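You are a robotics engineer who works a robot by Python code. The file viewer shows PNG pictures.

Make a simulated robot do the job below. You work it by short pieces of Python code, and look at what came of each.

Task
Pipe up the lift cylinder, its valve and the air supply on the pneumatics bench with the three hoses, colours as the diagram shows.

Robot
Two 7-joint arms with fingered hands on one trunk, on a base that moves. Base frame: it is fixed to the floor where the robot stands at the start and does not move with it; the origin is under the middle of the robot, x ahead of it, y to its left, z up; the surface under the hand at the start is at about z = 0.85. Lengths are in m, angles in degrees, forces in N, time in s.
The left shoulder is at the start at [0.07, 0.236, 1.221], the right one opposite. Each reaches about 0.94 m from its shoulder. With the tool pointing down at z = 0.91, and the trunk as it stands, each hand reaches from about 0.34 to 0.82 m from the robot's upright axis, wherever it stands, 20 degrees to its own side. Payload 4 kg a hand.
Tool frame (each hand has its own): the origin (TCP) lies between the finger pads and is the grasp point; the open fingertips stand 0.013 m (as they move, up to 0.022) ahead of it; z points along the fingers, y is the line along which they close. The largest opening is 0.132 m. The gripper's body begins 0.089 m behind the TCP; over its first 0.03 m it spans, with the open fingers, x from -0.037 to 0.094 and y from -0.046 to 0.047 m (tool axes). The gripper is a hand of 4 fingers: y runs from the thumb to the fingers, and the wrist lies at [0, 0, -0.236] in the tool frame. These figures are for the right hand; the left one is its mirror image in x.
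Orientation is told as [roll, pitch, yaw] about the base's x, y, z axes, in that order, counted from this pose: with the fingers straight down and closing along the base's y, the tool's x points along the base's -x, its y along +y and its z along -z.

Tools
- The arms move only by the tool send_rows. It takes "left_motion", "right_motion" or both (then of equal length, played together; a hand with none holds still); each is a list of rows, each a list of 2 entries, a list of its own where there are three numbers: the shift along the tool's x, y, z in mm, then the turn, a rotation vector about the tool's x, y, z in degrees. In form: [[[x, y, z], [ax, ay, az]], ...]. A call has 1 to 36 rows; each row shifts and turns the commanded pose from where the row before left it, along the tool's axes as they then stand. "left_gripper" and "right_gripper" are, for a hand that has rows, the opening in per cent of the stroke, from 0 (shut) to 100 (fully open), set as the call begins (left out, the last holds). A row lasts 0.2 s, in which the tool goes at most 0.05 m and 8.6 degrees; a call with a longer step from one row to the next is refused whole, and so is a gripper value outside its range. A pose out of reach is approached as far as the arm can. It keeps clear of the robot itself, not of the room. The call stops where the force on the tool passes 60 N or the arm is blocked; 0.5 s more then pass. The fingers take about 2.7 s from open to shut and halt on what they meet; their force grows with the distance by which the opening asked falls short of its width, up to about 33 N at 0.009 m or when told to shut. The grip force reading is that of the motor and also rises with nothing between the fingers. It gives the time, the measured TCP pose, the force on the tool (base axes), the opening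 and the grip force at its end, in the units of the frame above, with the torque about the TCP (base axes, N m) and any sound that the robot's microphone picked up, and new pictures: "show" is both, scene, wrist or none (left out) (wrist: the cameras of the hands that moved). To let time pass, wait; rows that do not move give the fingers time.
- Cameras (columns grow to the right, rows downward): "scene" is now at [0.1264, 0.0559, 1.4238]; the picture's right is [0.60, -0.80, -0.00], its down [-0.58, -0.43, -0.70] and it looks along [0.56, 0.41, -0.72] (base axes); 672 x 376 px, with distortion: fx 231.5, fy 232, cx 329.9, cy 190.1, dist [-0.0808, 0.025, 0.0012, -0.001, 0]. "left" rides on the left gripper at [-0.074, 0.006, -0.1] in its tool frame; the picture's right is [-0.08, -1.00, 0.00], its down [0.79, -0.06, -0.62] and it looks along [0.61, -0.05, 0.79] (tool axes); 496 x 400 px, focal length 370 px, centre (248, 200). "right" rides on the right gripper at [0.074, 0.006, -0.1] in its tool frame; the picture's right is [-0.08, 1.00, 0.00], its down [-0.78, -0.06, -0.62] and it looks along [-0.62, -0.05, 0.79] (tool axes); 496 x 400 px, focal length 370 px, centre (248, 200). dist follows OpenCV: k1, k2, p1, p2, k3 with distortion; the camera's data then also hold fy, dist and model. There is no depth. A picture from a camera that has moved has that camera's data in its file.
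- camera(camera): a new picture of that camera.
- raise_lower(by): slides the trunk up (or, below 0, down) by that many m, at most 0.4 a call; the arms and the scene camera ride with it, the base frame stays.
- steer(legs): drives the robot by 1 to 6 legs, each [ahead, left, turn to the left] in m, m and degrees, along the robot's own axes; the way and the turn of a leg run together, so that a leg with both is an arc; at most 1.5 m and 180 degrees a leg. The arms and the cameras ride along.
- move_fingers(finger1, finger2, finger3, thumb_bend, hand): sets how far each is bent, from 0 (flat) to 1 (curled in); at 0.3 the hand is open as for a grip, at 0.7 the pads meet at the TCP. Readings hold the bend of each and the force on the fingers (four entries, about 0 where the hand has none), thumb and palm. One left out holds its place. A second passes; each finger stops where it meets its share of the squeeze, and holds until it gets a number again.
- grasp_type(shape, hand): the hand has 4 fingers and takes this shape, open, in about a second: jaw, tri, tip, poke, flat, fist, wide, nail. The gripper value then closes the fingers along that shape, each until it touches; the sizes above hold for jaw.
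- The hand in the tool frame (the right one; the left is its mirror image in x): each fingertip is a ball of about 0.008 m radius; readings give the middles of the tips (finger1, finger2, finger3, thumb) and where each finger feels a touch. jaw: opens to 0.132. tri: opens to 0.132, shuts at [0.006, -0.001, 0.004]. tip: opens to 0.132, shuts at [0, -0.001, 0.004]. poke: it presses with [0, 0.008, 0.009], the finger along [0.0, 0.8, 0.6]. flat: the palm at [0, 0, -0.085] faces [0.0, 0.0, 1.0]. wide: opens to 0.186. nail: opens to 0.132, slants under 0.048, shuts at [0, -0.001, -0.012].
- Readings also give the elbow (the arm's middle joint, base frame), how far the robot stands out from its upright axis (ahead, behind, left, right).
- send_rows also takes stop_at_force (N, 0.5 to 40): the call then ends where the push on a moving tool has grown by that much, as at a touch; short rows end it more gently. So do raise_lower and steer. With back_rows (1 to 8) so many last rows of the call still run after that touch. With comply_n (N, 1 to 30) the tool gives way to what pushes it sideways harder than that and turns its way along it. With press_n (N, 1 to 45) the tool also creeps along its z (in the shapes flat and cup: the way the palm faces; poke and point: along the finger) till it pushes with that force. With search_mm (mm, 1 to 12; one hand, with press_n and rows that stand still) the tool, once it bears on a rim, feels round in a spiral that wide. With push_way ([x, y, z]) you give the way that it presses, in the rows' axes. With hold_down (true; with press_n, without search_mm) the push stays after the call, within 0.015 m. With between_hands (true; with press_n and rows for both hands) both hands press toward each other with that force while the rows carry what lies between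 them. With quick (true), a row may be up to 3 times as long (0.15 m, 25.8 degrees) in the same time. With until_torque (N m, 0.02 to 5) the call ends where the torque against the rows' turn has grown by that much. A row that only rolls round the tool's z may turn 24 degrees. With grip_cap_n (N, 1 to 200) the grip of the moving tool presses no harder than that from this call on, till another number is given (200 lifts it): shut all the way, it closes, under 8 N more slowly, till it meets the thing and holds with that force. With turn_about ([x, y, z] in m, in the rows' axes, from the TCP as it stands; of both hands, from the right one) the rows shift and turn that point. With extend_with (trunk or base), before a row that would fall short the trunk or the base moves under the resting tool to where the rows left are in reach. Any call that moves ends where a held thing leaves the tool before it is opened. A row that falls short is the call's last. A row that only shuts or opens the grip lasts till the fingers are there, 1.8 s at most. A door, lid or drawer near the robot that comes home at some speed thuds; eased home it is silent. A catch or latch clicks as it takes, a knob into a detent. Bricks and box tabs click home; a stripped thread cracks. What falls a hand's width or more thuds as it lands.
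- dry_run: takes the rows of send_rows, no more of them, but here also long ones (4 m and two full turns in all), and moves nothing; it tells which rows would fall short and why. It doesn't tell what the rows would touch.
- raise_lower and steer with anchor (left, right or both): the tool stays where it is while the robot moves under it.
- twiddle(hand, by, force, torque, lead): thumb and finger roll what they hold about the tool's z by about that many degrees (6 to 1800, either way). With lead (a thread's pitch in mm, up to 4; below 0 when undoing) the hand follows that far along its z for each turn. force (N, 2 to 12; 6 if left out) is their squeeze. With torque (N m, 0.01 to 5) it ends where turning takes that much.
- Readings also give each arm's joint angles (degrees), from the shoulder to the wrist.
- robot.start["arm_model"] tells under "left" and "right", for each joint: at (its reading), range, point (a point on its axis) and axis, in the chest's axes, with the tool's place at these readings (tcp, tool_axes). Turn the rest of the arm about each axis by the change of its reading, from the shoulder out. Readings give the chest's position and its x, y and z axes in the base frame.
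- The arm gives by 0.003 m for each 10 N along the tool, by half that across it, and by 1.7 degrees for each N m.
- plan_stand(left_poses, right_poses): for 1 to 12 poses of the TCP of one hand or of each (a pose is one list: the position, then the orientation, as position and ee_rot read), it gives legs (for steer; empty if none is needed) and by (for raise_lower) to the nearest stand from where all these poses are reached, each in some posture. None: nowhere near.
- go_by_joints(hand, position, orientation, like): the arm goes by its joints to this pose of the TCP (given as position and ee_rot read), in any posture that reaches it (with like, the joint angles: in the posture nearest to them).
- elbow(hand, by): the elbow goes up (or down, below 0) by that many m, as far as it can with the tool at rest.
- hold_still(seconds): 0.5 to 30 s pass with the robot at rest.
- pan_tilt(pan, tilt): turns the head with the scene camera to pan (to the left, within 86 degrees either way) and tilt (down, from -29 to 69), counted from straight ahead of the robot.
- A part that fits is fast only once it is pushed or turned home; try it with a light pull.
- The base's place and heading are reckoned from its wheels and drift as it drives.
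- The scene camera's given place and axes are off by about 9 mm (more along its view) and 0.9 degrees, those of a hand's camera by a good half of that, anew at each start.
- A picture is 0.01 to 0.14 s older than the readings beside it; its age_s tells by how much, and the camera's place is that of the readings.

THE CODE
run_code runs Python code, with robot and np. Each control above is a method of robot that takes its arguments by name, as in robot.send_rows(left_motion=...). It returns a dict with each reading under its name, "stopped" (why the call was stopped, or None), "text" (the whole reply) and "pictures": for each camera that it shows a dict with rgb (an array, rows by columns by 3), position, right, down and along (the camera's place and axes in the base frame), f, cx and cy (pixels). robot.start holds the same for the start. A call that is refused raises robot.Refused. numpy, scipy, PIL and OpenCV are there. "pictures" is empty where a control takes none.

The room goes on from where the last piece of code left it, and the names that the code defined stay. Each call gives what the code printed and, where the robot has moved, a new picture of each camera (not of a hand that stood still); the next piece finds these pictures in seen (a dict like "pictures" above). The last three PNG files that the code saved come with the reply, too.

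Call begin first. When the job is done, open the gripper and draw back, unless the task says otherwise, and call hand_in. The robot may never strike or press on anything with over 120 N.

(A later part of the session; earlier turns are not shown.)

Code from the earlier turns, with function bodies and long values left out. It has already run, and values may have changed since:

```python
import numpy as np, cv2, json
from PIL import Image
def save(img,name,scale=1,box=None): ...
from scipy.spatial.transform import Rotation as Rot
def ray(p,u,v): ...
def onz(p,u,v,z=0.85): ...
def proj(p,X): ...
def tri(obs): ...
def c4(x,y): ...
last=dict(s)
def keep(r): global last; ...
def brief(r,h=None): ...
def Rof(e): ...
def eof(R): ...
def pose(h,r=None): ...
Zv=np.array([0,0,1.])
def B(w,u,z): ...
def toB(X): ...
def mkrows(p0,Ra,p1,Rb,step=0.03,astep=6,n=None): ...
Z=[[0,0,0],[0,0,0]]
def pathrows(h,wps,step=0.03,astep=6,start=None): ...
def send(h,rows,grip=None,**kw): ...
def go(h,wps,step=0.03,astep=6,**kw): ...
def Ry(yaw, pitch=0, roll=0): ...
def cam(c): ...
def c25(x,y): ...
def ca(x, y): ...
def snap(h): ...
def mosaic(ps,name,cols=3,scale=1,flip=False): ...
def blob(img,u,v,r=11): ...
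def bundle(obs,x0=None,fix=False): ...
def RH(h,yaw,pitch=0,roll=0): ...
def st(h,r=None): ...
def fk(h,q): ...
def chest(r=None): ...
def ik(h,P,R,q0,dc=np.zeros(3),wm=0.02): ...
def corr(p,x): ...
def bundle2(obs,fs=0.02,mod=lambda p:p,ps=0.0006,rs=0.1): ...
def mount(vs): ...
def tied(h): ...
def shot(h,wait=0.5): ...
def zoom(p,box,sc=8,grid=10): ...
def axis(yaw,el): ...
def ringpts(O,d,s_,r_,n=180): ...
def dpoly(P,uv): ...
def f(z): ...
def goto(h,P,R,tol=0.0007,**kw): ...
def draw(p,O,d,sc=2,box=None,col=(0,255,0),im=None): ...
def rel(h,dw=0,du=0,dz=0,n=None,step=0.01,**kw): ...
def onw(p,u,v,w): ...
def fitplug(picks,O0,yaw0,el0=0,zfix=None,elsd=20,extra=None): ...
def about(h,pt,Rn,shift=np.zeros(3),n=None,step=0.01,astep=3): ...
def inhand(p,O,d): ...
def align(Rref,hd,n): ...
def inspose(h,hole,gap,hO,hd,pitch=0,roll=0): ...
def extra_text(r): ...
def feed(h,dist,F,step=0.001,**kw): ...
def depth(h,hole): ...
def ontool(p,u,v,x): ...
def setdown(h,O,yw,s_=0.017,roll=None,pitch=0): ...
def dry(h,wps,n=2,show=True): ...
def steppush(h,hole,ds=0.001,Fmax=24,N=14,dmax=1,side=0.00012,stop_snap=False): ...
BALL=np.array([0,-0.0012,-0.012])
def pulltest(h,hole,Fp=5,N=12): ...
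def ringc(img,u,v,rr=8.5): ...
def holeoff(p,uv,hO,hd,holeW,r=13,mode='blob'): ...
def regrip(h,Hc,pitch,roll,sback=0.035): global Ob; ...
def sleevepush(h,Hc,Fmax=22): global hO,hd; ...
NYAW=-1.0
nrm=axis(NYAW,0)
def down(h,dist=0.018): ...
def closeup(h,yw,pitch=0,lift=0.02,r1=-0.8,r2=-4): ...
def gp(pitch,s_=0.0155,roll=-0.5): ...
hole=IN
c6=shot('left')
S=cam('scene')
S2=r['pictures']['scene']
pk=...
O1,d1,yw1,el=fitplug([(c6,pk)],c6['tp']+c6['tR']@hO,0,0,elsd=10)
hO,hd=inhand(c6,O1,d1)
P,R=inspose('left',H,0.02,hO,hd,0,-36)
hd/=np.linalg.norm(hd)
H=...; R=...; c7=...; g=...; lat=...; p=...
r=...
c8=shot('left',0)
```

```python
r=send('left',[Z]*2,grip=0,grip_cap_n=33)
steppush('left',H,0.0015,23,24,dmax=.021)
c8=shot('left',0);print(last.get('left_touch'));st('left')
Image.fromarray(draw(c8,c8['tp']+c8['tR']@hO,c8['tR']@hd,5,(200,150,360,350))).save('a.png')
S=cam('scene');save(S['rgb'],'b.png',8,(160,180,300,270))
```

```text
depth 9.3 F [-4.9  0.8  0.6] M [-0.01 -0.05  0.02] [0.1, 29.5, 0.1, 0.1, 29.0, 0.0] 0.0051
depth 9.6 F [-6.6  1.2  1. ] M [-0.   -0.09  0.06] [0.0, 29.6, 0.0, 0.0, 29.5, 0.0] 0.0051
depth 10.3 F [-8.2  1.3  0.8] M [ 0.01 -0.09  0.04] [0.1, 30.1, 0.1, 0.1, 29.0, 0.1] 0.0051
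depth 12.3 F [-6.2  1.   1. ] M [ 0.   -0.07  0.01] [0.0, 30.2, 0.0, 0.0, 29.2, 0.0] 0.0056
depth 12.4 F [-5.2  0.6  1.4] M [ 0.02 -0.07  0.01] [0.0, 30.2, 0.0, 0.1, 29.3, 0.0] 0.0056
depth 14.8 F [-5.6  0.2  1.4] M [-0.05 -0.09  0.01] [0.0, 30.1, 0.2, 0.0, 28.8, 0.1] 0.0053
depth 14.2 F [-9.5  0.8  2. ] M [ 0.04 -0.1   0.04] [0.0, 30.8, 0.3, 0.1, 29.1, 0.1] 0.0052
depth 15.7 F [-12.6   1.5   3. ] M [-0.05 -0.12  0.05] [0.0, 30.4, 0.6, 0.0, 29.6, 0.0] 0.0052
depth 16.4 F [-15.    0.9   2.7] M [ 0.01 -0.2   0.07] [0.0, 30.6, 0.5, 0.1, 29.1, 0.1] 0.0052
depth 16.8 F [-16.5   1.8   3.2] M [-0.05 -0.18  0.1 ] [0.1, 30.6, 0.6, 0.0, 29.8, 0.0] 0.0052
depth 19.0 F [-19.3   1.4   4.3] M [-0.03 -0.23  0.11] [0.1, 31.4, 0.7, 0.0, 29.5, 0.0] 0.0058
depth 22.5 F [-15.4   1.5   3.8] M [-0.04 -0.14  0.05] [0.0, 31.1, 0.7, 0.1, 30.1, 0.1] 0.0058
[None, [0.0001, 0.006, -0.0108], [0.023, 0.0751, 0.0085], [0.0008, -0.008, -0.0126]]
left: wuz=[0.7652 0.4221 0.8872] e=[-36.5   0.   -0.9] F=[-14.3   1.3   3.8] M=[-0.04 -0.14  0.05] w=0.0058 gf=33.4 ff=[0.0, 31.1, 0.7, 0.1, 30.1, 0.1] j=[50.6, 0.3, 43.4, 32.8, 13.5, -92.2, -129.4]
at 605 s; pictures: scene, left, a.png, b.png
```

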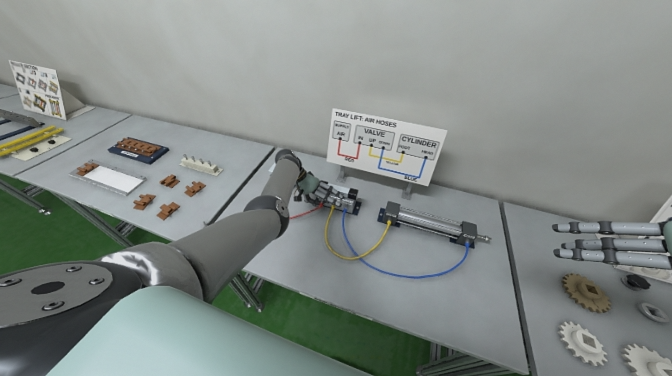

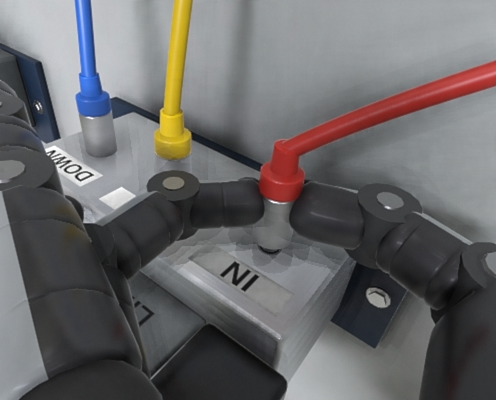

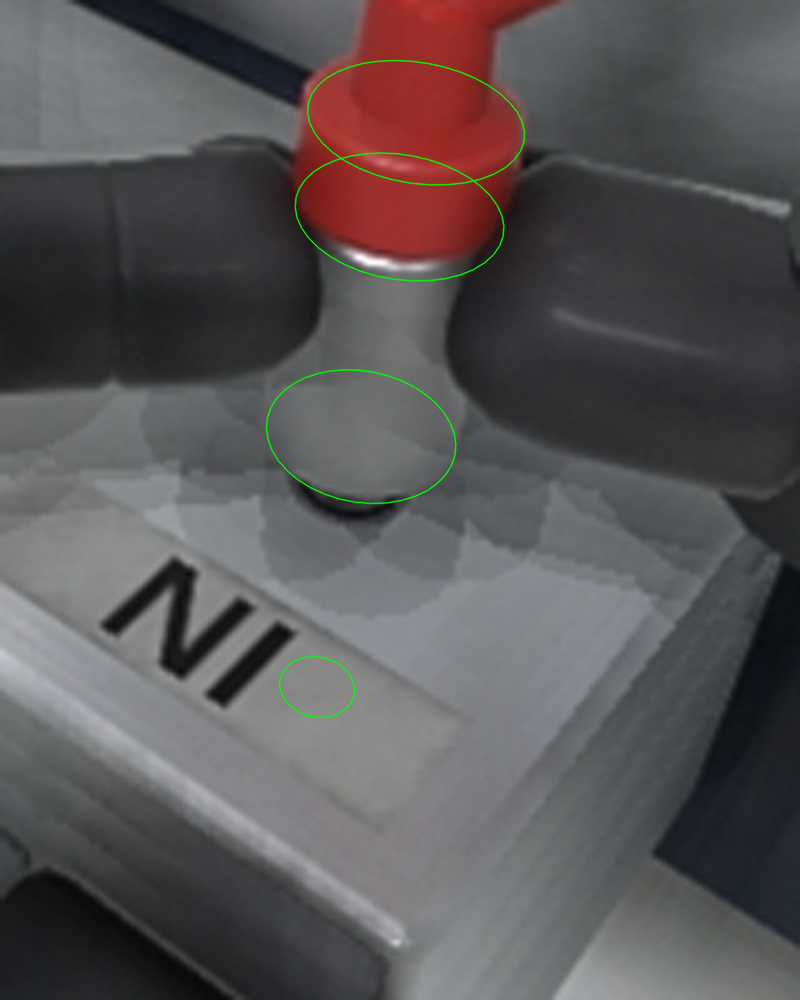

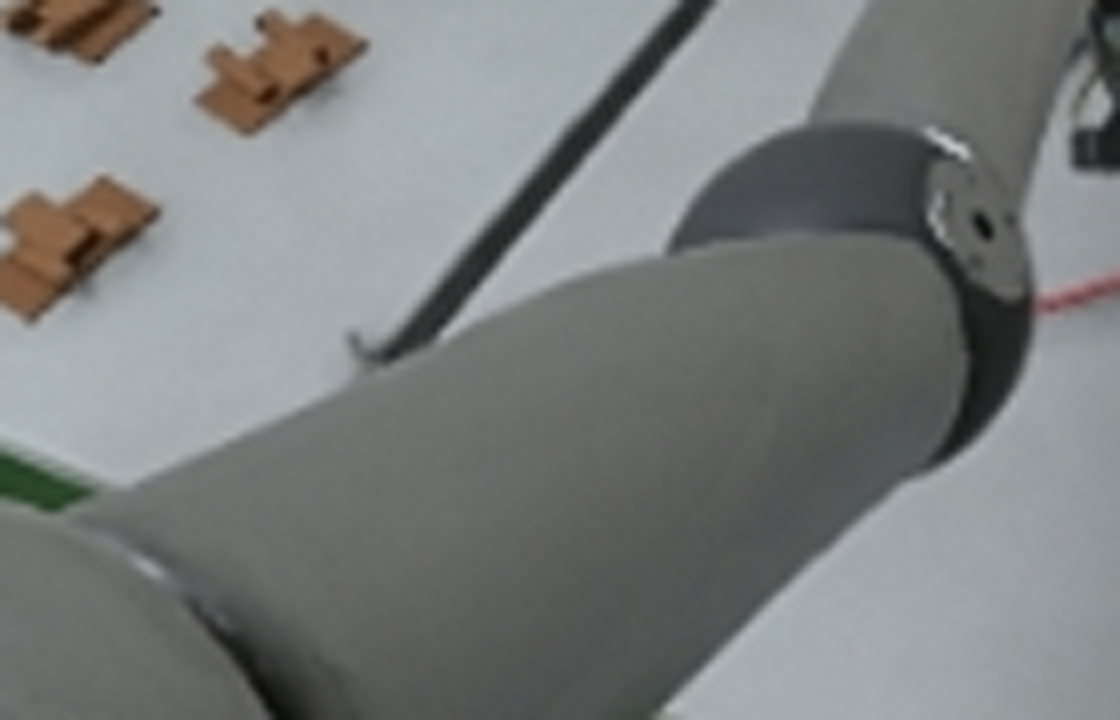

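```python
p,R=pose('left');dp=(p+R@(hO+hd*.0285)-H)@nrm
r=send('left',mkrows(p,R,p-nrm*.0045,R,n=3)+[Z]*2);st('left')
r=send('left',[Z]*7,grip=18);st('left')
Hc=H.copy();Ob=Hc-nrm*(0.0285-dp+0.0007)
Rt=Rot.from_rotvec(nrm*np.radians(-39)).as_matrix()@RH('left',NYAW,-12,0)
tgt=Ob-nrm*0.0235
if dry('left',[(tgt-Rt@BALL,Rt),(tgt-Rt@BALL+nrm*.012,Rt)],4):
    p,R=pose('left');X=p+R@BALL
    r=send('left',about('left',BALL,Rt,tgt-X,step=.002,astep=2),stop_at_force=3);st('left')
c8=shot('left')
Image.fromarray(np.hstack([zoom(c8,(200,130,360,330),5),draw(c8,Ob,nrm,5,(200,130,360,330))])).save('a.png')
```

```text
left: wuz=[0.7647 0.4222 0.8876] e=[-36.3  -0.1  -1. ] F=[-0.6  1.8  0.6] M=[-0.03 -0.01  0.02] w=0.0058 gf=33.0 ff=[0.1, 29.7, 0.4, 0.0, 29.5, 0.0] j=[49.5, -0.5, 43.0, 35.6, 13.8, -93.5, -129.7]
left: wuz=[0.7643 0.4216 0.8867] e=[-36.2   0.   -1. ] F=[0.  0.1 0.1] M=[ 0.01 -0.02  0.05] w=0.0247 gf=0.0 ff=[0.1, 0.0, 0.0, 0.1, 0.1, 0.0] j=[49.2, -0.9, 42.8, 36.5, 14.0, -93.9, -129.8]
every row is in reach
left: wuz=[0.7568 0.4226 0.8886] e=[-39.7  -9.2   6.3] F=[ 0.3  1.1 -0.2] M=[0. 0. 0.] w=0.0247 gf=0.1 ff=[0.0, 0.0, 0.0, 0.1, 0.1, 0.0] j=[42.2, -9.9, 52.2, 57.1, 13.5, -94.4, -135.2]
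at 612 s; pictures: scene, left, a.png
```

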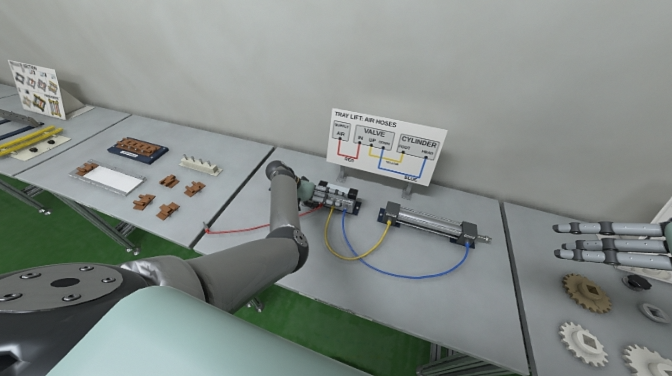

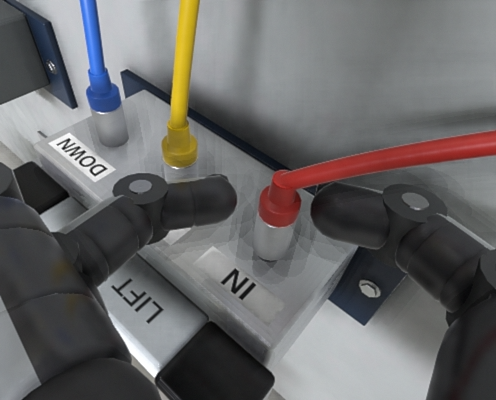

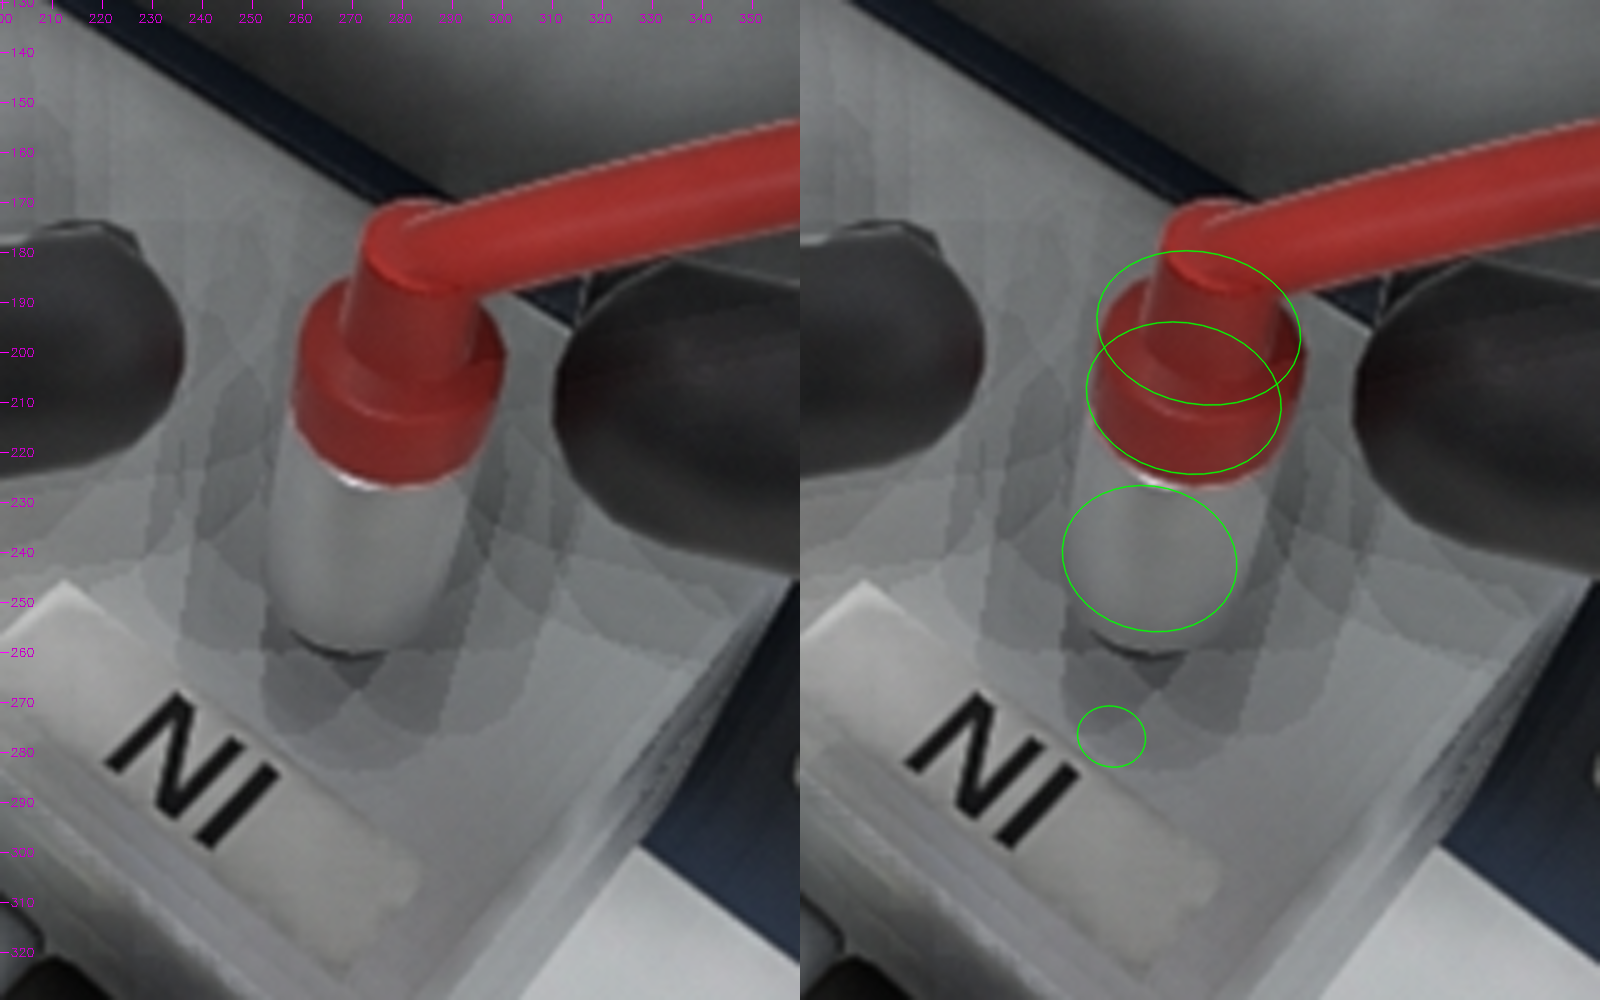

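```python
p,R=pose('left');r=send('left',mkrows(p,R,p+nrm*.0005+R@np.array([0,-.001,0]),R,n=2)+[Z])
ca_,cb_=sleevepush('left',Hc);print(last.get('left_touch'));st('left')
Image.fromarray(np.hstack([zoom(c,(200,130,360,330),5) for c in(ca_,cb_)])).save('a.png')
```

```text
left: wuz=[0.7578 0.4221 0.8882] e=[-39.5  -9.2   6.3] F=[ 0.7 -0.8  0.1] M=[ 0.04 -0.01 -0.04] w=0.0093 gf=6.3 ff=[0.1, 5.0, 0.0, 0.0, 4.0, 0.0] j=[42.3, -9.7, 52.2, 56.8, 13.4, -94.2, -135.1]
left: wuz=[0.758  0.4223 0.8877] e=[-39.5  -9.3   6.1] F=[ 1.  -0.3  1.8] M=[ 0.    0.02 -0.06] w=0.007 gf=33.7 ff=[0.1, 29.6, 0.1, 0.0, 28.6, 0.0] j=[42.3, -9.6, 52.2, 56.6, 13.3, -94.1, -135.2]
[[-0.023, 0.0818, 0.003], [-0.0002, 0.0103, -0.0128], [0.0231, 0.0782, 0.0034], [-0.0008, -0.013, -0.0142]] [None, [-0.0002, 0.0058, -0.0109], None, [-0.0005, -0.0075, -0.0122]]
depth 22.1 F [-3.4 -0.9  2.4] M [ 0.05 -0.01  0.  ] [0.0, 31.2, 0.1, 0.0, 28.4, 0.0] 0.0071
depth 21.1 F [-6.9 -1.1  3.2] M [ 0.03 -0.07  0.04] [0.0, 31.8, 0.0, 0.0, 28.8, 0.1] 0.0071
depth 21.3 F [-10.   -0.8   2.1] M [-0.01 -0.14  0.05] [0.0, 31.8, 0.0, 0.0, 28.9, 0.1] 0.0071
depth 21.6 F [-12.1  -1.4   2.6] M [ 0.01 -0.12  0.06] [0.0, 32.1, 0.1, 0.0, 28.6, 0.0] 0.0071
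depth 23.9 F [-15.   -0.3   3. ] M [ 0.02 -0.14  0.11] [0.1, 32.1, 0.0, 0.0, 29.0, 0.0] 0.0072
  >> heard: snap
depth 25.7 F [-12.2  -0.2   1.2] M [ 0.02 -0.13  0.06] [0.1, 31.7, 0.0, 0.0, 29.1, 0.0] 0.0072
depth 26.5 F [-13.3  -0.1   2.2] M [ 0.02 -0.12  0.05] [0.1, 31.9, 0.0, 0.1, 29.4, 0.0] 0.0072
depth 27.1 F [-15.    0.9   1.5] M [ 0.03 -0.14  0.09] [0.0, 31.5, 0.0, 0.0, 29.9, 0.0] 0.0072
depth 27.5 F [-16.4   0.7   2.8] M [ 0.01 -0.13  0.09] [0.0, 31.8, 0.1, 0.0, 29.9, 0.0] 0.0074
depth 29.4 F [-17.2   0.5   2.5] M [-0.01 -0.15  0.13] [0.0, 32.3, 0.0, 0.0, 32.7, 0.0] 0.0072
depth 30.7 F [-19.3   1.4   1.1] M [-0.01 -0.11  0.12] [0.0, 32.6, 0.1, 0.1, 33.7, 0.1] 0.0072
depth 32.4 F [-19.3   1.4   3.1] M [ 0.01 -0.1   0.08] [0.0, 32.8, 0.3, 0.0, 33.6, 0.0] 0.0072
depth 32.8 F [-21.6   1.1   1.6] M [ 0.03 -0.15  0.11] [0.0, 32.3, 0.7, 0.0, 33.8, 0.1] 0.0072
depth 31.1 F [-25.1   0.8   3.7] M [ 0.   -0.26  0.06] [0.1, 33.0, 1.4, 0.0, 32.7, 0.0] 0.0072
[None, [-0.0004, 0.0065, -0.012], [0.0299, 0.0775, 0.0048], [0.0011, -0.0064, -0.0111]]
left: wuz=[0.7673 0.4218 0.888 ] e=[-39.8  -9.1   6.4] F=[-24.4   0.7   3.6] M=[ 0.   -0.26  0.06] w=0.0072 gf=32.9 ff=[0.1, 33.0, 1.4, 0.0, 32.7, 0.0] j=[45.0, -7.2, 53.1, 49.9, 12.5, -91.2, -134.0]
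at 630 s; pictures: scene, left, a.png
```

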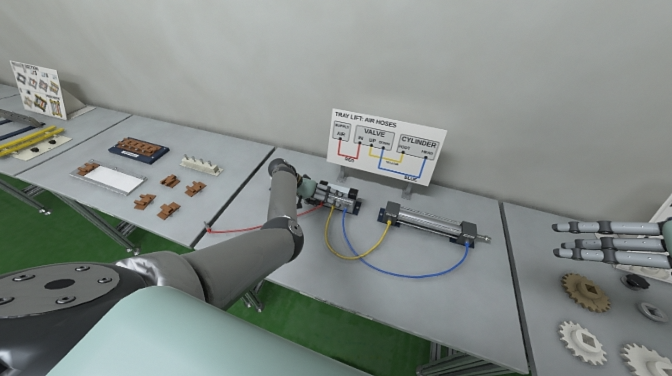

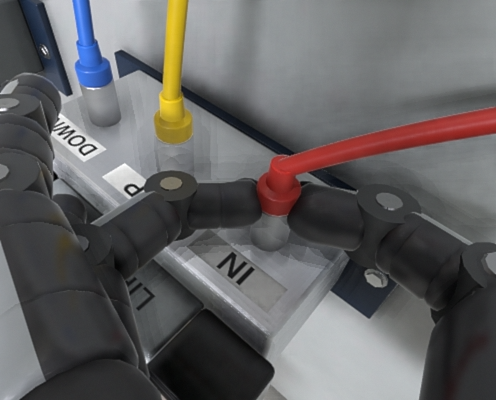

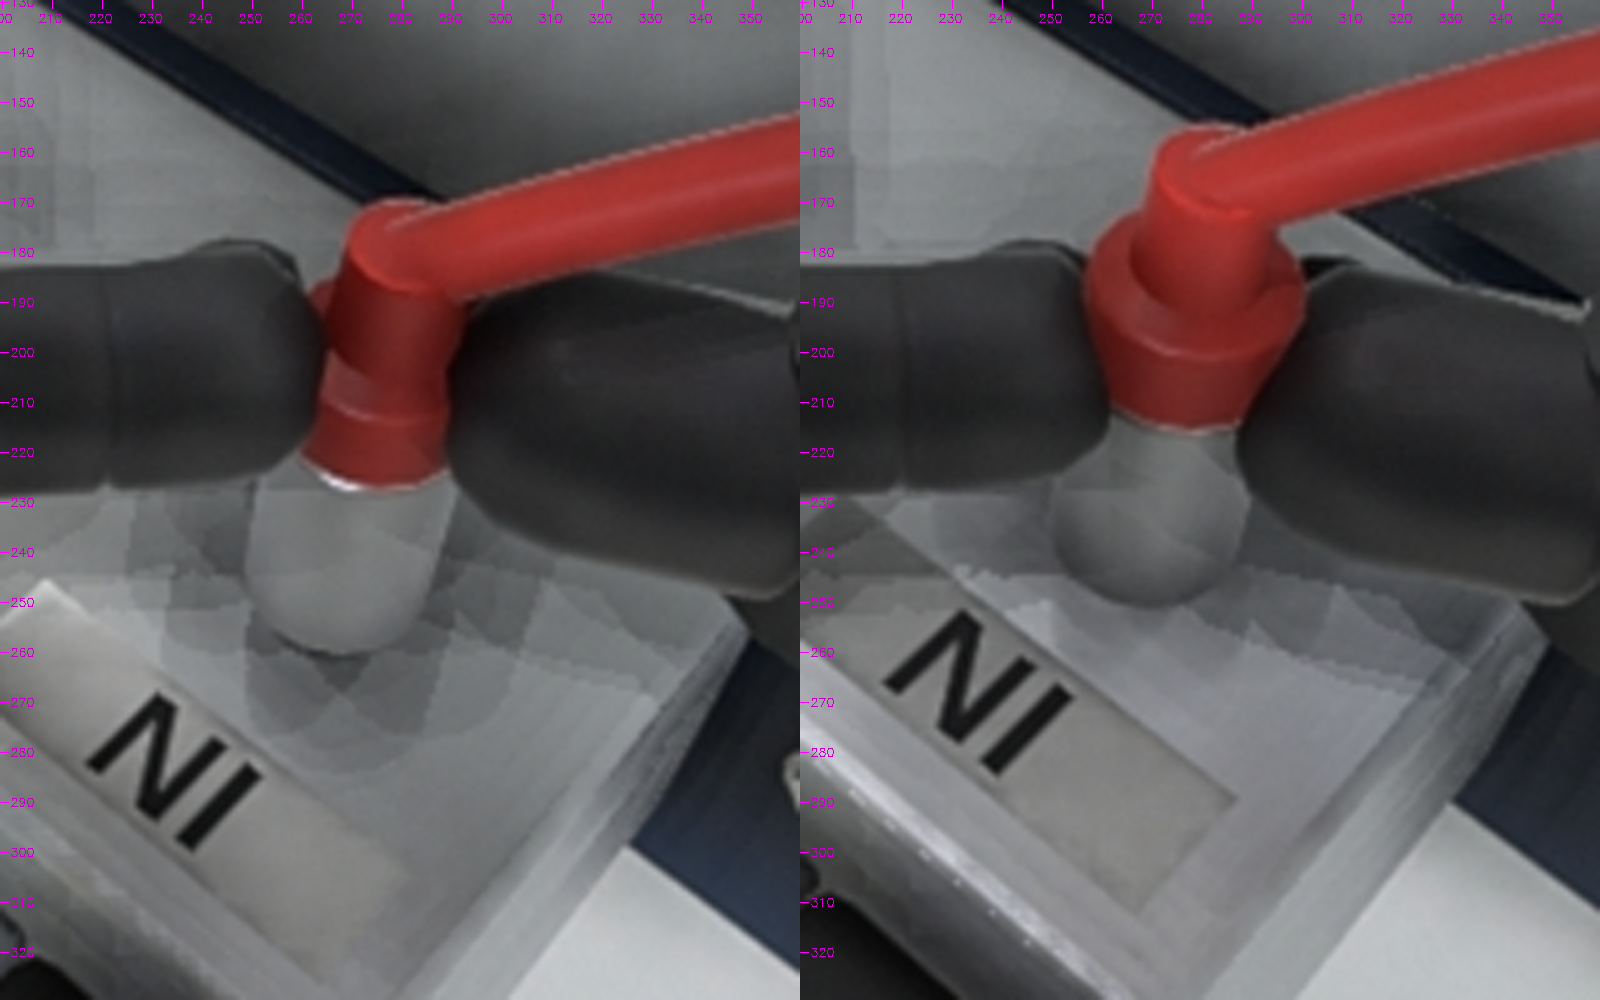

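```python
pulltest('left',Hc)
r=send('left',[Z]*8,grip=19);st('left')
p,R=pose('left');r=send('left',mkrows(p,R,p-nrm*.002+R@np.array([0,0,-.012])+Zv*.02,R,.005),stop_at_force=3);st('left')
r=rel('left',dw=-.025,dz=.035);st('left')
r=keep(robot.raise_lower(by=0.06))
r=go('left',[(B(.715,.44,.99),RH('left',0,-20))]);c1=shot('left');st('left')
wps=[(B(.60,.62,.99),RH('left',30,-5)),(B(.53,.79,.96),RH('left',60,0))]
if dry('left',wps,4):
    r=go('left',wps);st('left')
c2=shot('left');mosaic([c1,c2],'a.png',2,1.6)
```

```text
depth 31.0 F [-21.3   0.2   2.6]
depth 30.8 F [-15.4  -0.2   3.4]
depth 30.6 F [-11.4  -0.2   2.7]
depth 31.7 F [-8.   0.5  1.8]
depth 31.4 F [-3.8  0.3 -0.4]
depth 31.2 F [-1.1 -0.1 -0.6]
depth 31.0 F [-0.6  0.3 -0.8]
depth 30.5 F [ 3.8  0.5 -1. ]
depth 30.5 F [ 5.7  0.4 -0. ]
left: wuz=[0.7655 0.4225 0.8877] e=[-39.6  -9.2   6.3] F=[-0.3 -0.4  0.8] M=[0.01 0.02 0.03] w=0.0248 gf=0.1 ff=[0.0, 0.0, 0.0, 0.1, 0.1, 0.0] j=[43.6, -8.7, 52.5, 54.0, 12.4, -93.0, -134.0]
left: wuz=[0.762  0.4304 0.9164] e=[-39.6  -9.2   6.3] F=[ 0.3 -0.1  0.2] M=[-0.   -0.01  0.03] w=0.0248 gf=0.1 ff=[0.0, 0.0, 0.0, 0.0, 0.1, 0.0] j=[43.0, -9.6, 50.4, 60.0, 12.9, -98.0, -132.7]
left: wuz=[0.7361 0.4302 0.9511] e=[-39.5  -9.2   6.3] F=[-0.4  1.2 -0.5] M=[0.   0.02 0.03] w=0.0248 gf=0.2 ff=[0.0, 0.1, 0.0, 0.1, 0.0, 0.0] j=[39.3, -12.7, 47.2, 73.0, 13.3, -106.4, -131.1]
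left: wuz=[0.7139 0.4402 0.9915] e=[ -0.1 -20.1   0.5] F=[ 0.5 -0.5 -0.2] M=[-0.   -0.02  0.02] w=0.0248 gf=0.1 ff=[0.0, 0.1, 0.0, 0.0, 0.0, 0.0] j=[14.4, -0.2, 0.3, 94.6, 20.2, -88.6, -109.0]
every row is in reach
left: wuz=[0.5313 0.7922 0.959 ] e=[-0.  -0.1 59.5] F=[-0.7  0.2  0.1] M=[ 0.   -0.03  0.03] w=0.0248 gf=0.1 ff=[0.0, 0.0, 0.0, 0.0, 0.1, 0.1] j=[14.5, 19.6, 34.1, 78.5, 33.6, -103.6, -100.3]
at 652 s; pictures: scene, right, left, a.png
```

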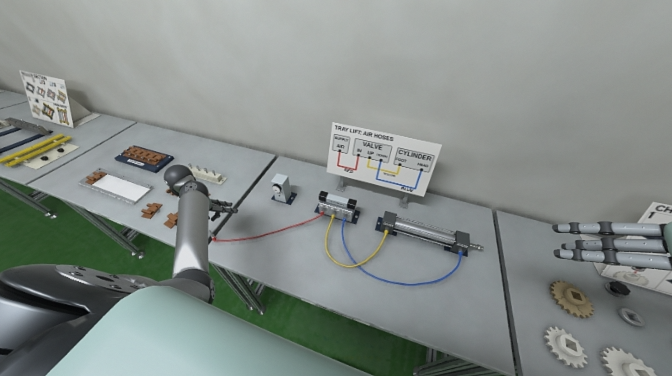

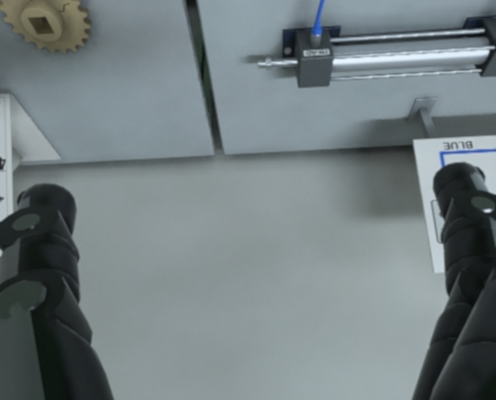

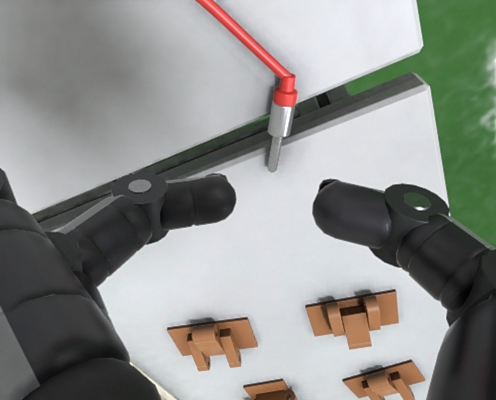

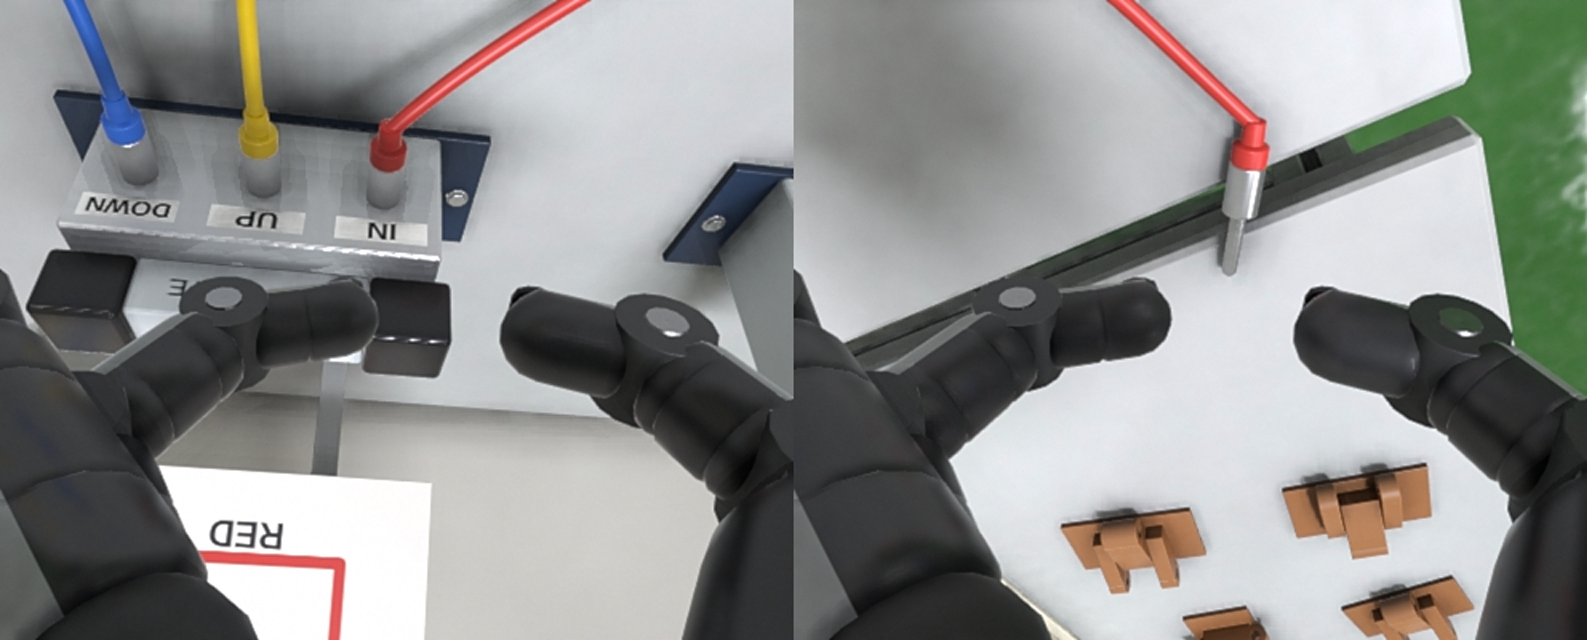

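```python
A_=toB(onz(c2,285,97,.858));B_=toB(onz(c2,272,168,.858));print(A_,B_)
y0=np.degrees(np.arctan2(*(B_-A_)[[1,0]]));print(y0)
wps=[(B(A_[0],A_[1],.905),RH('left',y0,-15))]
if dry('left',wps+[(B(A_[0],A_[1],.846),RH('left',y0,-15,-6))],4):
    r=go('left',[(B(A_[0],A_[1],.92),RH('left',y0,5,12))],step=.015,grip=18);st('left');a=shot('left')
    r=go('left',wps,step=.015);st('left');b=shot('left')
    Image.fromarray(np.hstack([zoom(a,(220,40,340,220),6),zoom(b,(220,40,340,220),6)])).save('a.png')
```

```text
[0.5235 0.8067 0.858 ] [0.5501 0.8485 0.858 ]
57.51814221825306
every row is in reach
left: wuz=[0.5245 0.806  0.9199] e=[12.1  5.  57.8] F=[-0.3  0.1 -0.7] M=[-0.   -0.01  0.02] w=0.0241 gf=0.0 ff=[0.0, 0.1, 0.1, 0.0, 0.0, 0.0] j=[18.8, 25.4, 23.8, 61.5, 29.9, -101.0, -94.3]
left: wuz=[0.5247 0.8065 0.9051] e=[ -0.3 -15.4  57.5] F=[-0.6  0.1  0.2] M=[0.   0.01 0.  ] w=0.0241 gf=0.0 ff=[0.0, 0.0, 0.1, 0.0, 0.1, 0.0] j=[10.9, 8.1, 42.5, 83.0, 31.2, -80.1, -106.3]
at 655 s; pictures: scene, left, a.png
```

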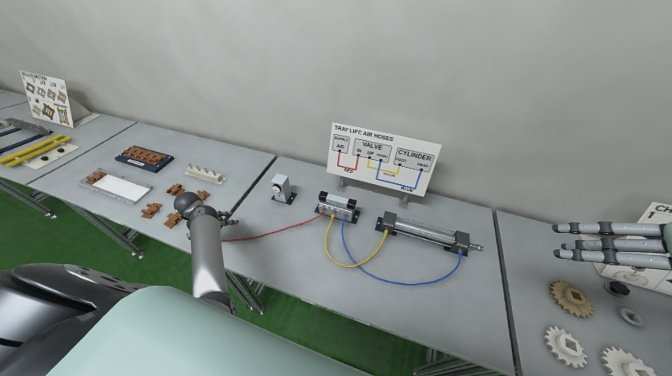

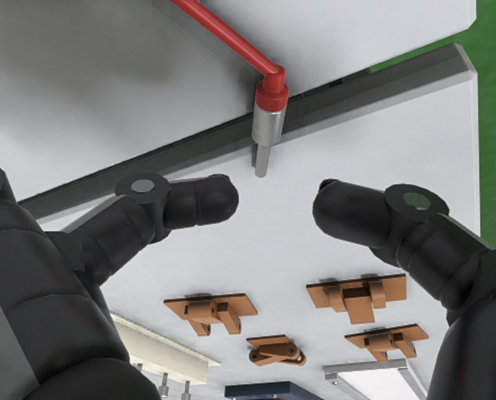

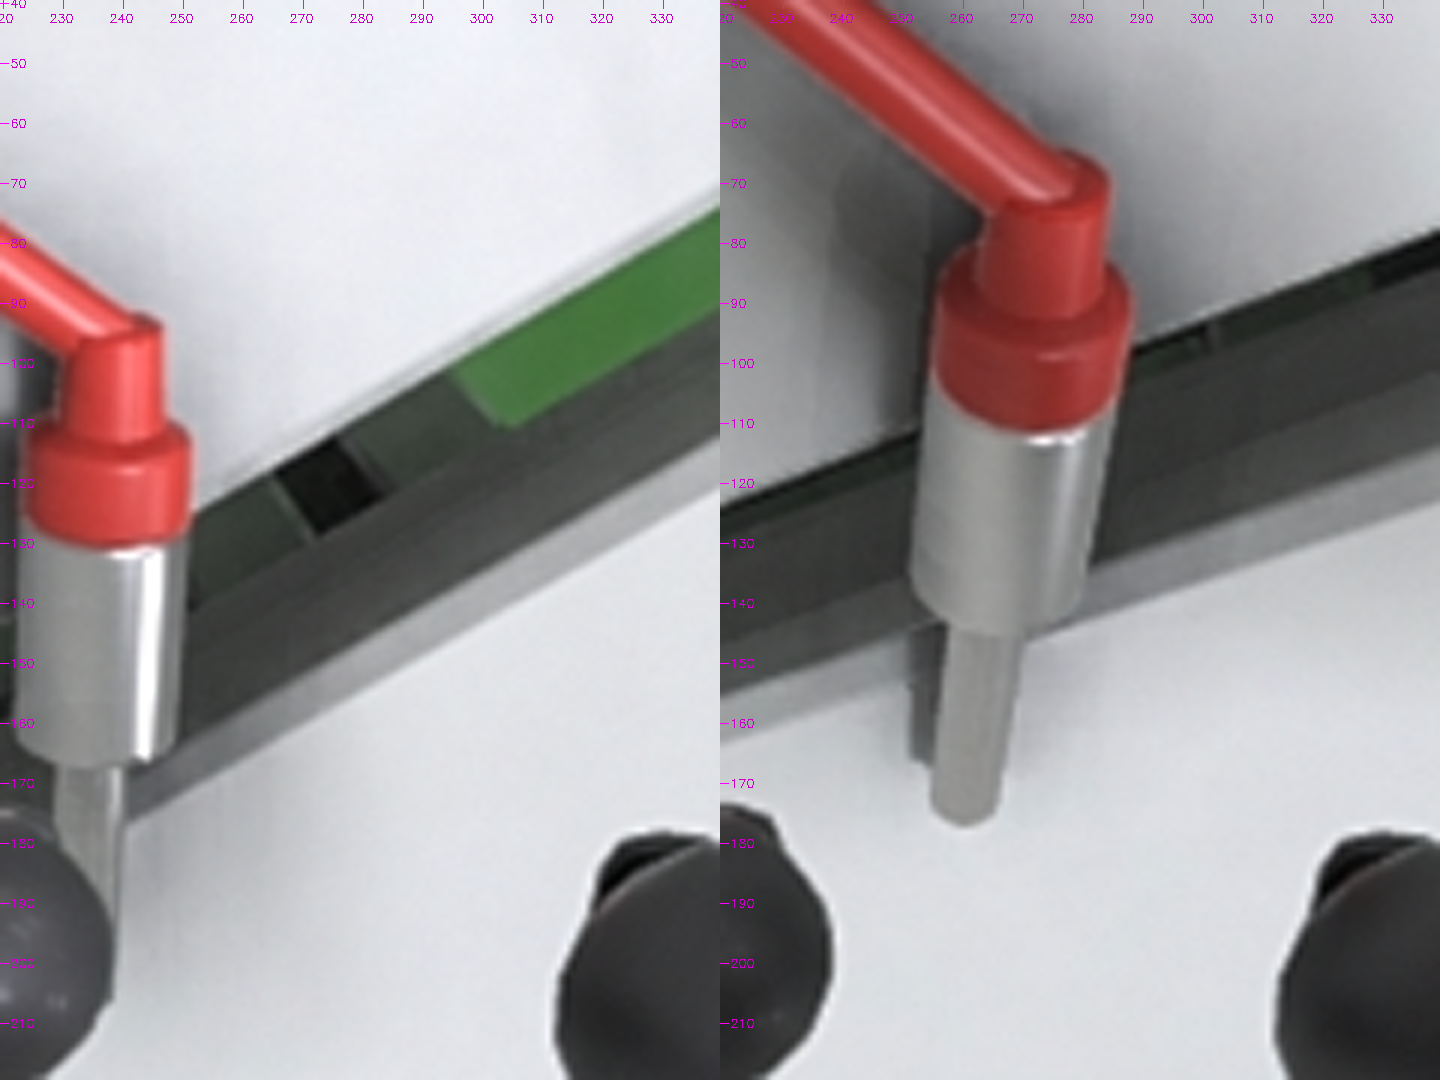

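```python
pka=dict(bf=[(222.3,161),(248.7,162),(235.5,167.3)],cf=[(223,124),(251,125),(237,130.7)],cr=[(223,113),(251.3,113.5),(237,117),(227,109.3),(248,110)],tp=[(238.3,205)])
pkb=dict(tp=[(254.5,171.5),(266,172.5),(260,177.3)],bf=[(251.5,135),(279.7,138),(265,145.7)],cf=[(254.5,101),(286.3,103.5),(271,111.3)],cr=[(256,89),(288.3,91),(272,99.3),(261,81.7),(285,84.5)])
O,d,yw,el=fitplug([(a,pka),(b,pkb)],onz(b,265,137,.858),57,0,elsd=10)
print('edges',toB(onz(a,300,93,.851)),toB(onz(a,255,119,.851)),toB(onz(a,300,143,.851)),toB(onz(a,255,169,.851)))
for s_ in (.014,.017):
    R=RH('left',yw,-15,-3);P=O-s_*d-R@np.array([0,-0.0012,-0.011])
    print(s_,'finger',toB(P+R@[0,.0165,-.003]),'thumb',toB(P+R@[0,-.021,-.003]),'closed',toB(P+R@[0,.008,-.003]),toB(P+R@[0,-.012,-.003]),'f1',toB(P+R@[-.023,.103,-.012]),'P',toB(P))
```

```text
plug [0.536  0.8258 0.8563] yaw 58.1 el -0.4 rms 0.68 sd [0.1 0.2 0.3 0.2 0.4]
edges [0.4899 0.8143 0.851 ] [0.5161 0.8135 0.851 ] [0.5012 0.8399 0.851 ] [0.5298 0.8394 0.851 ]
0.014 finger [0.5449 0.806  0.8496] thumb [0.5134 0.8262 0.8477] closed [0.5377 0.8105 0.8491] [0.5209 0.8213 0.8481] f1 [0.6042 0.7387 0.8567] P [0.5316 0.8154 0.8458]
0.017 finger [0.5433 0.8034 0.8496] thumb [0.5118 0.8236 0.8477] closed [0.5362 0.808  0.8492] [0.5193 0.8188 0.8482] f1 [0.6027 0.7362 0.8567] P [0.53   0.8129 0.8459]
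at 655 s; pictures: none, as the robot has not moved
```

```python
R=RH('left',yw,-15,-4.5);P=O-0.016*d-R@np.array([0,-0.0012,-0.011])
r=go('left',[(P+[0,0,.014],R)],step=.012);c1=shot('left');st('left')
p,Rn=pose('left')
r=send('left',mkrows(p,Rn,P+[0,0,-.002],R,n=12),stop_at_force=2.0);st('left')
c2=shot('left');st('left');print(last.get('left_touch'),toB(P))
Image.fromarray(np.hstack([draw(c1,O,d,3,(140,80,420,320)),draw(c2,O,d,3,(140,80,420,320))])).save('a.png')
```

```text
left: wuz=[0.53   0.8132 0.8598] e=[ -4.5 -14.8  58.1] F=[-0.3  0.4 -0.6] M=[-0.   -0.01  0.  ] w=0.0241 gf=0.0 ff=[0.0, 0.1, 0.0, 0.0, 0.0, 0.1] j=[16.5, 5.6, 54.2, 74.4, 22.0, -72.2, -108.3]
STOP stopped in row 10 (left hand): the force on the tool changed by as much as was asked; the commanded pose now lies on the row's line, as far along as the tool got
left: wuz=[0.5306 0.8131 0.8496] e=[ -4.5 -14.7  58.2] F=[-0.3 -0.3  0.4] M=[-0.01  0.02 -0.01] w=0.024 gf=0.0 ff=[0.0, 0.1, 0.0, 0.0, 0.3, 0.1] j=[16.9, 5.6, 55.0, 72.5, 20.9, -70.4, -108.0]
left: wuz=[0.5306 0.8132 0.8497] e=[ -4.5 -14.8  58.1] F=[-0.1  0.2  0. ] M=[0.   0.01 0.02] w=0.024 gf=0.1 ff=[0.0, 0.0, 0.0, 0.1, 0.2, 0.0] j=[16.9, 5.6, 55.0, 72.5, 20.9, -70.4, -108.0]
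None [0.5307 0.8136 0.8459]
at 660 s; pictures: scene, left, a.png
```

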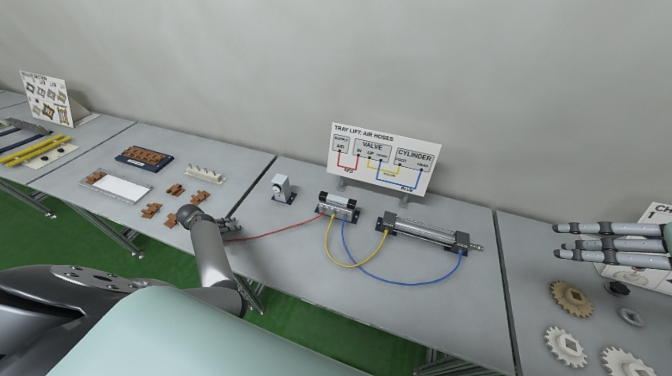

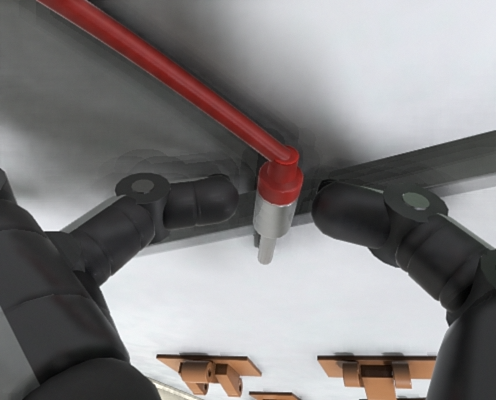

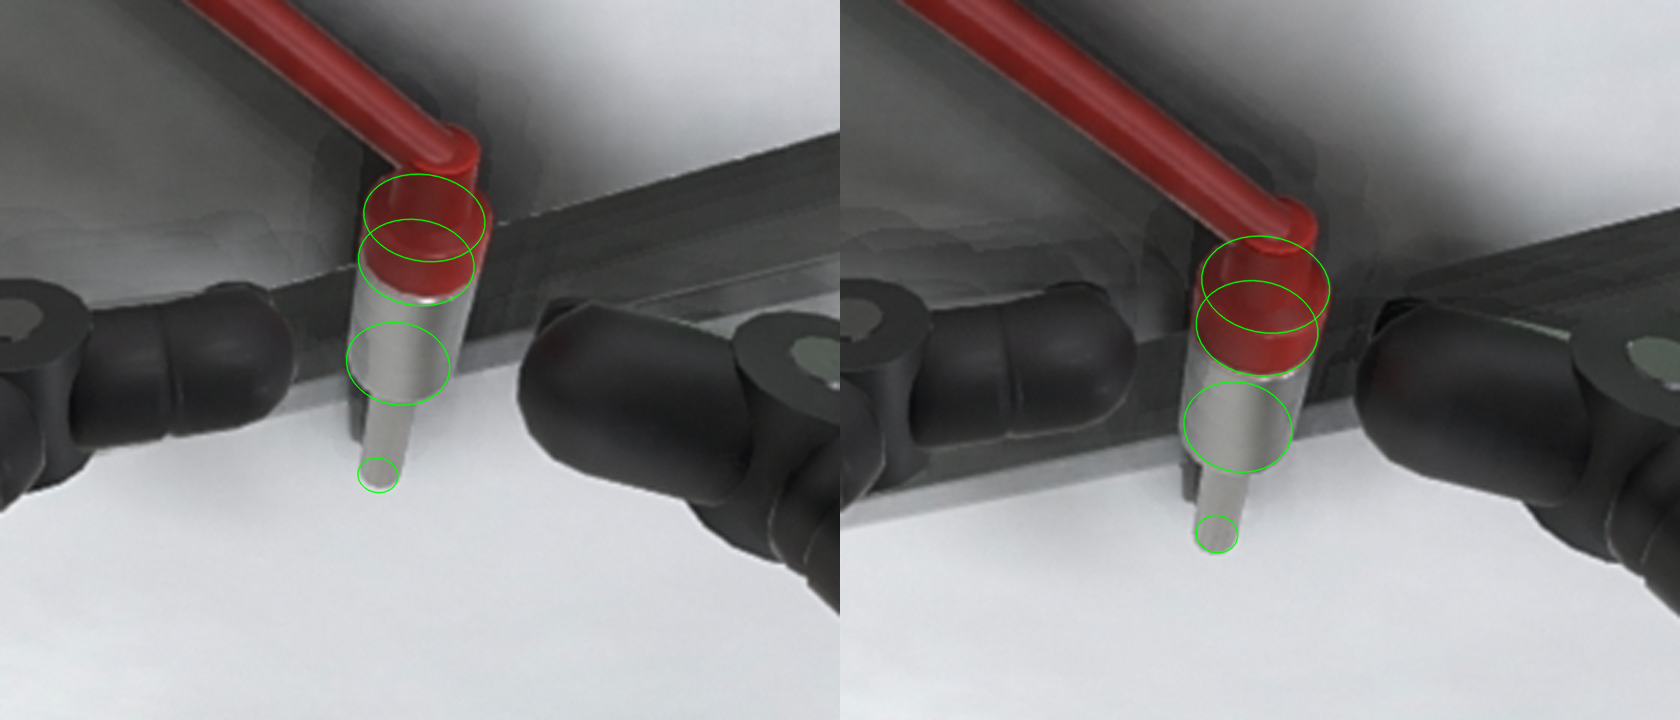

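```python
r=send('left',[Z]*5,press_n=3);st('left');t=r.get('left_touch');print(t)
p,R=pose('left')
for x in t or []:
    if x is not None: print(toB(p+R@np.array(x)))
print([toB(p+R@np.array(x)) for x in r['left_fingertips']])
```

```text
left: wuz=[0.5302 0.8127 0.8494] e=[ -4.4 -14.9  58.1] F=[0.  0.6 2.6] M=[0.04 0.04 0.  ] w=0.0244 gf=0.0 ff=[0.0, 0.0, 0.0, 0.0, 2.8, 0.0] j=[16.9, 5.7, 55.0, 72.1, 20.8, -70.1, -107.9]
[None, None, None, [-0.0059, -0.0156, -0.0036]]
[0.5134 0.8157 0.8502]
[array([0.6022, 0.7359, 0.862 ]), array([0.5449, 0.8001, 0.8615]), array([0.6235, 0.7753, 0.8717]), array([0.5097, 0.8217, 0.8595])]
at 661 s; pictures: scene
```

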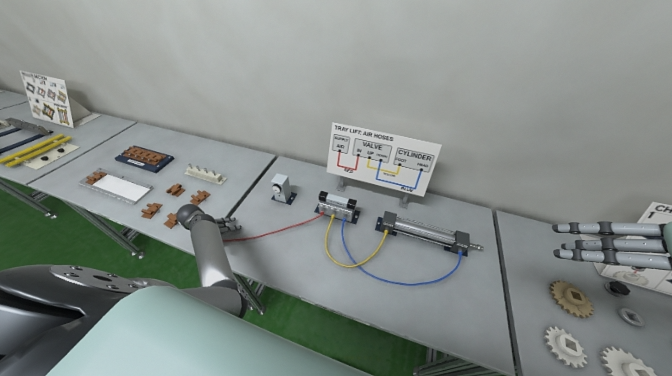

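```python
r=rel('left',dz=.005,n=2)
R=RH('left',yw,-6,-1.5);P=O-0.0205*d-R@np.array([0,-0.0012,-0.011])
r=go('left',[(np.r_[P[:2],.854],R)],step=.003,astep=2.5);r=send('left',[Z]*2);st('left')
c2=down('left',0.011)
p,Rn=pose('left')
for x in last.get('left_touch') or []:
    if x is not None: print(toB(p+Rn@np.array(x)))
Image.fromarray(np.hstack([zoom(c2,(210,130,350,320),6),draw(c2,O,d,6,(210,130,350,320))])).save('a.png')
```

```text
left: wuz=[0.5263 0.8099 0.8522] e=[-1.3 -5.8 58.2] F=[ 0.8  0.2 -0.2] M=[ 0.02  0.03 -0.02] w=0.0237 gf=0.1 ff=[0.1, 0.0, 0.0, 0.0, 0.0, 0.1] j=[17.8, 12.4, 47.3, 65.3, 25.6, -79.3, -104.8]
STOP stopped in row 9 (left hand): the force on the tool changed by as much as was asked; the commanded pose now lies on the row's line, as far along as the tool got
left: wuz=[0.5263 0.8093 0.8482] e=[-1.3 -5.8 58.2] F=[-0.9  1.4  3.3] M=[-0.03  0.03  0.01] w=0.024 gf=0.0 ff=[0.0, 0.6, 0.0, 0.0, 2.4, 0.0] j=[18.1, 12.4, 47.7, 64.0, 25.0, -78.1, -104.6]
[None, [-0.0042, 0.0152, -0.0031], None, [-0.0069, -0.0149, -0.0041]]
[0.5368 0.7975 0.8512]
[0.5098 0.811  0.8512]
at 667 s; pictures: scene, left, a.png
```

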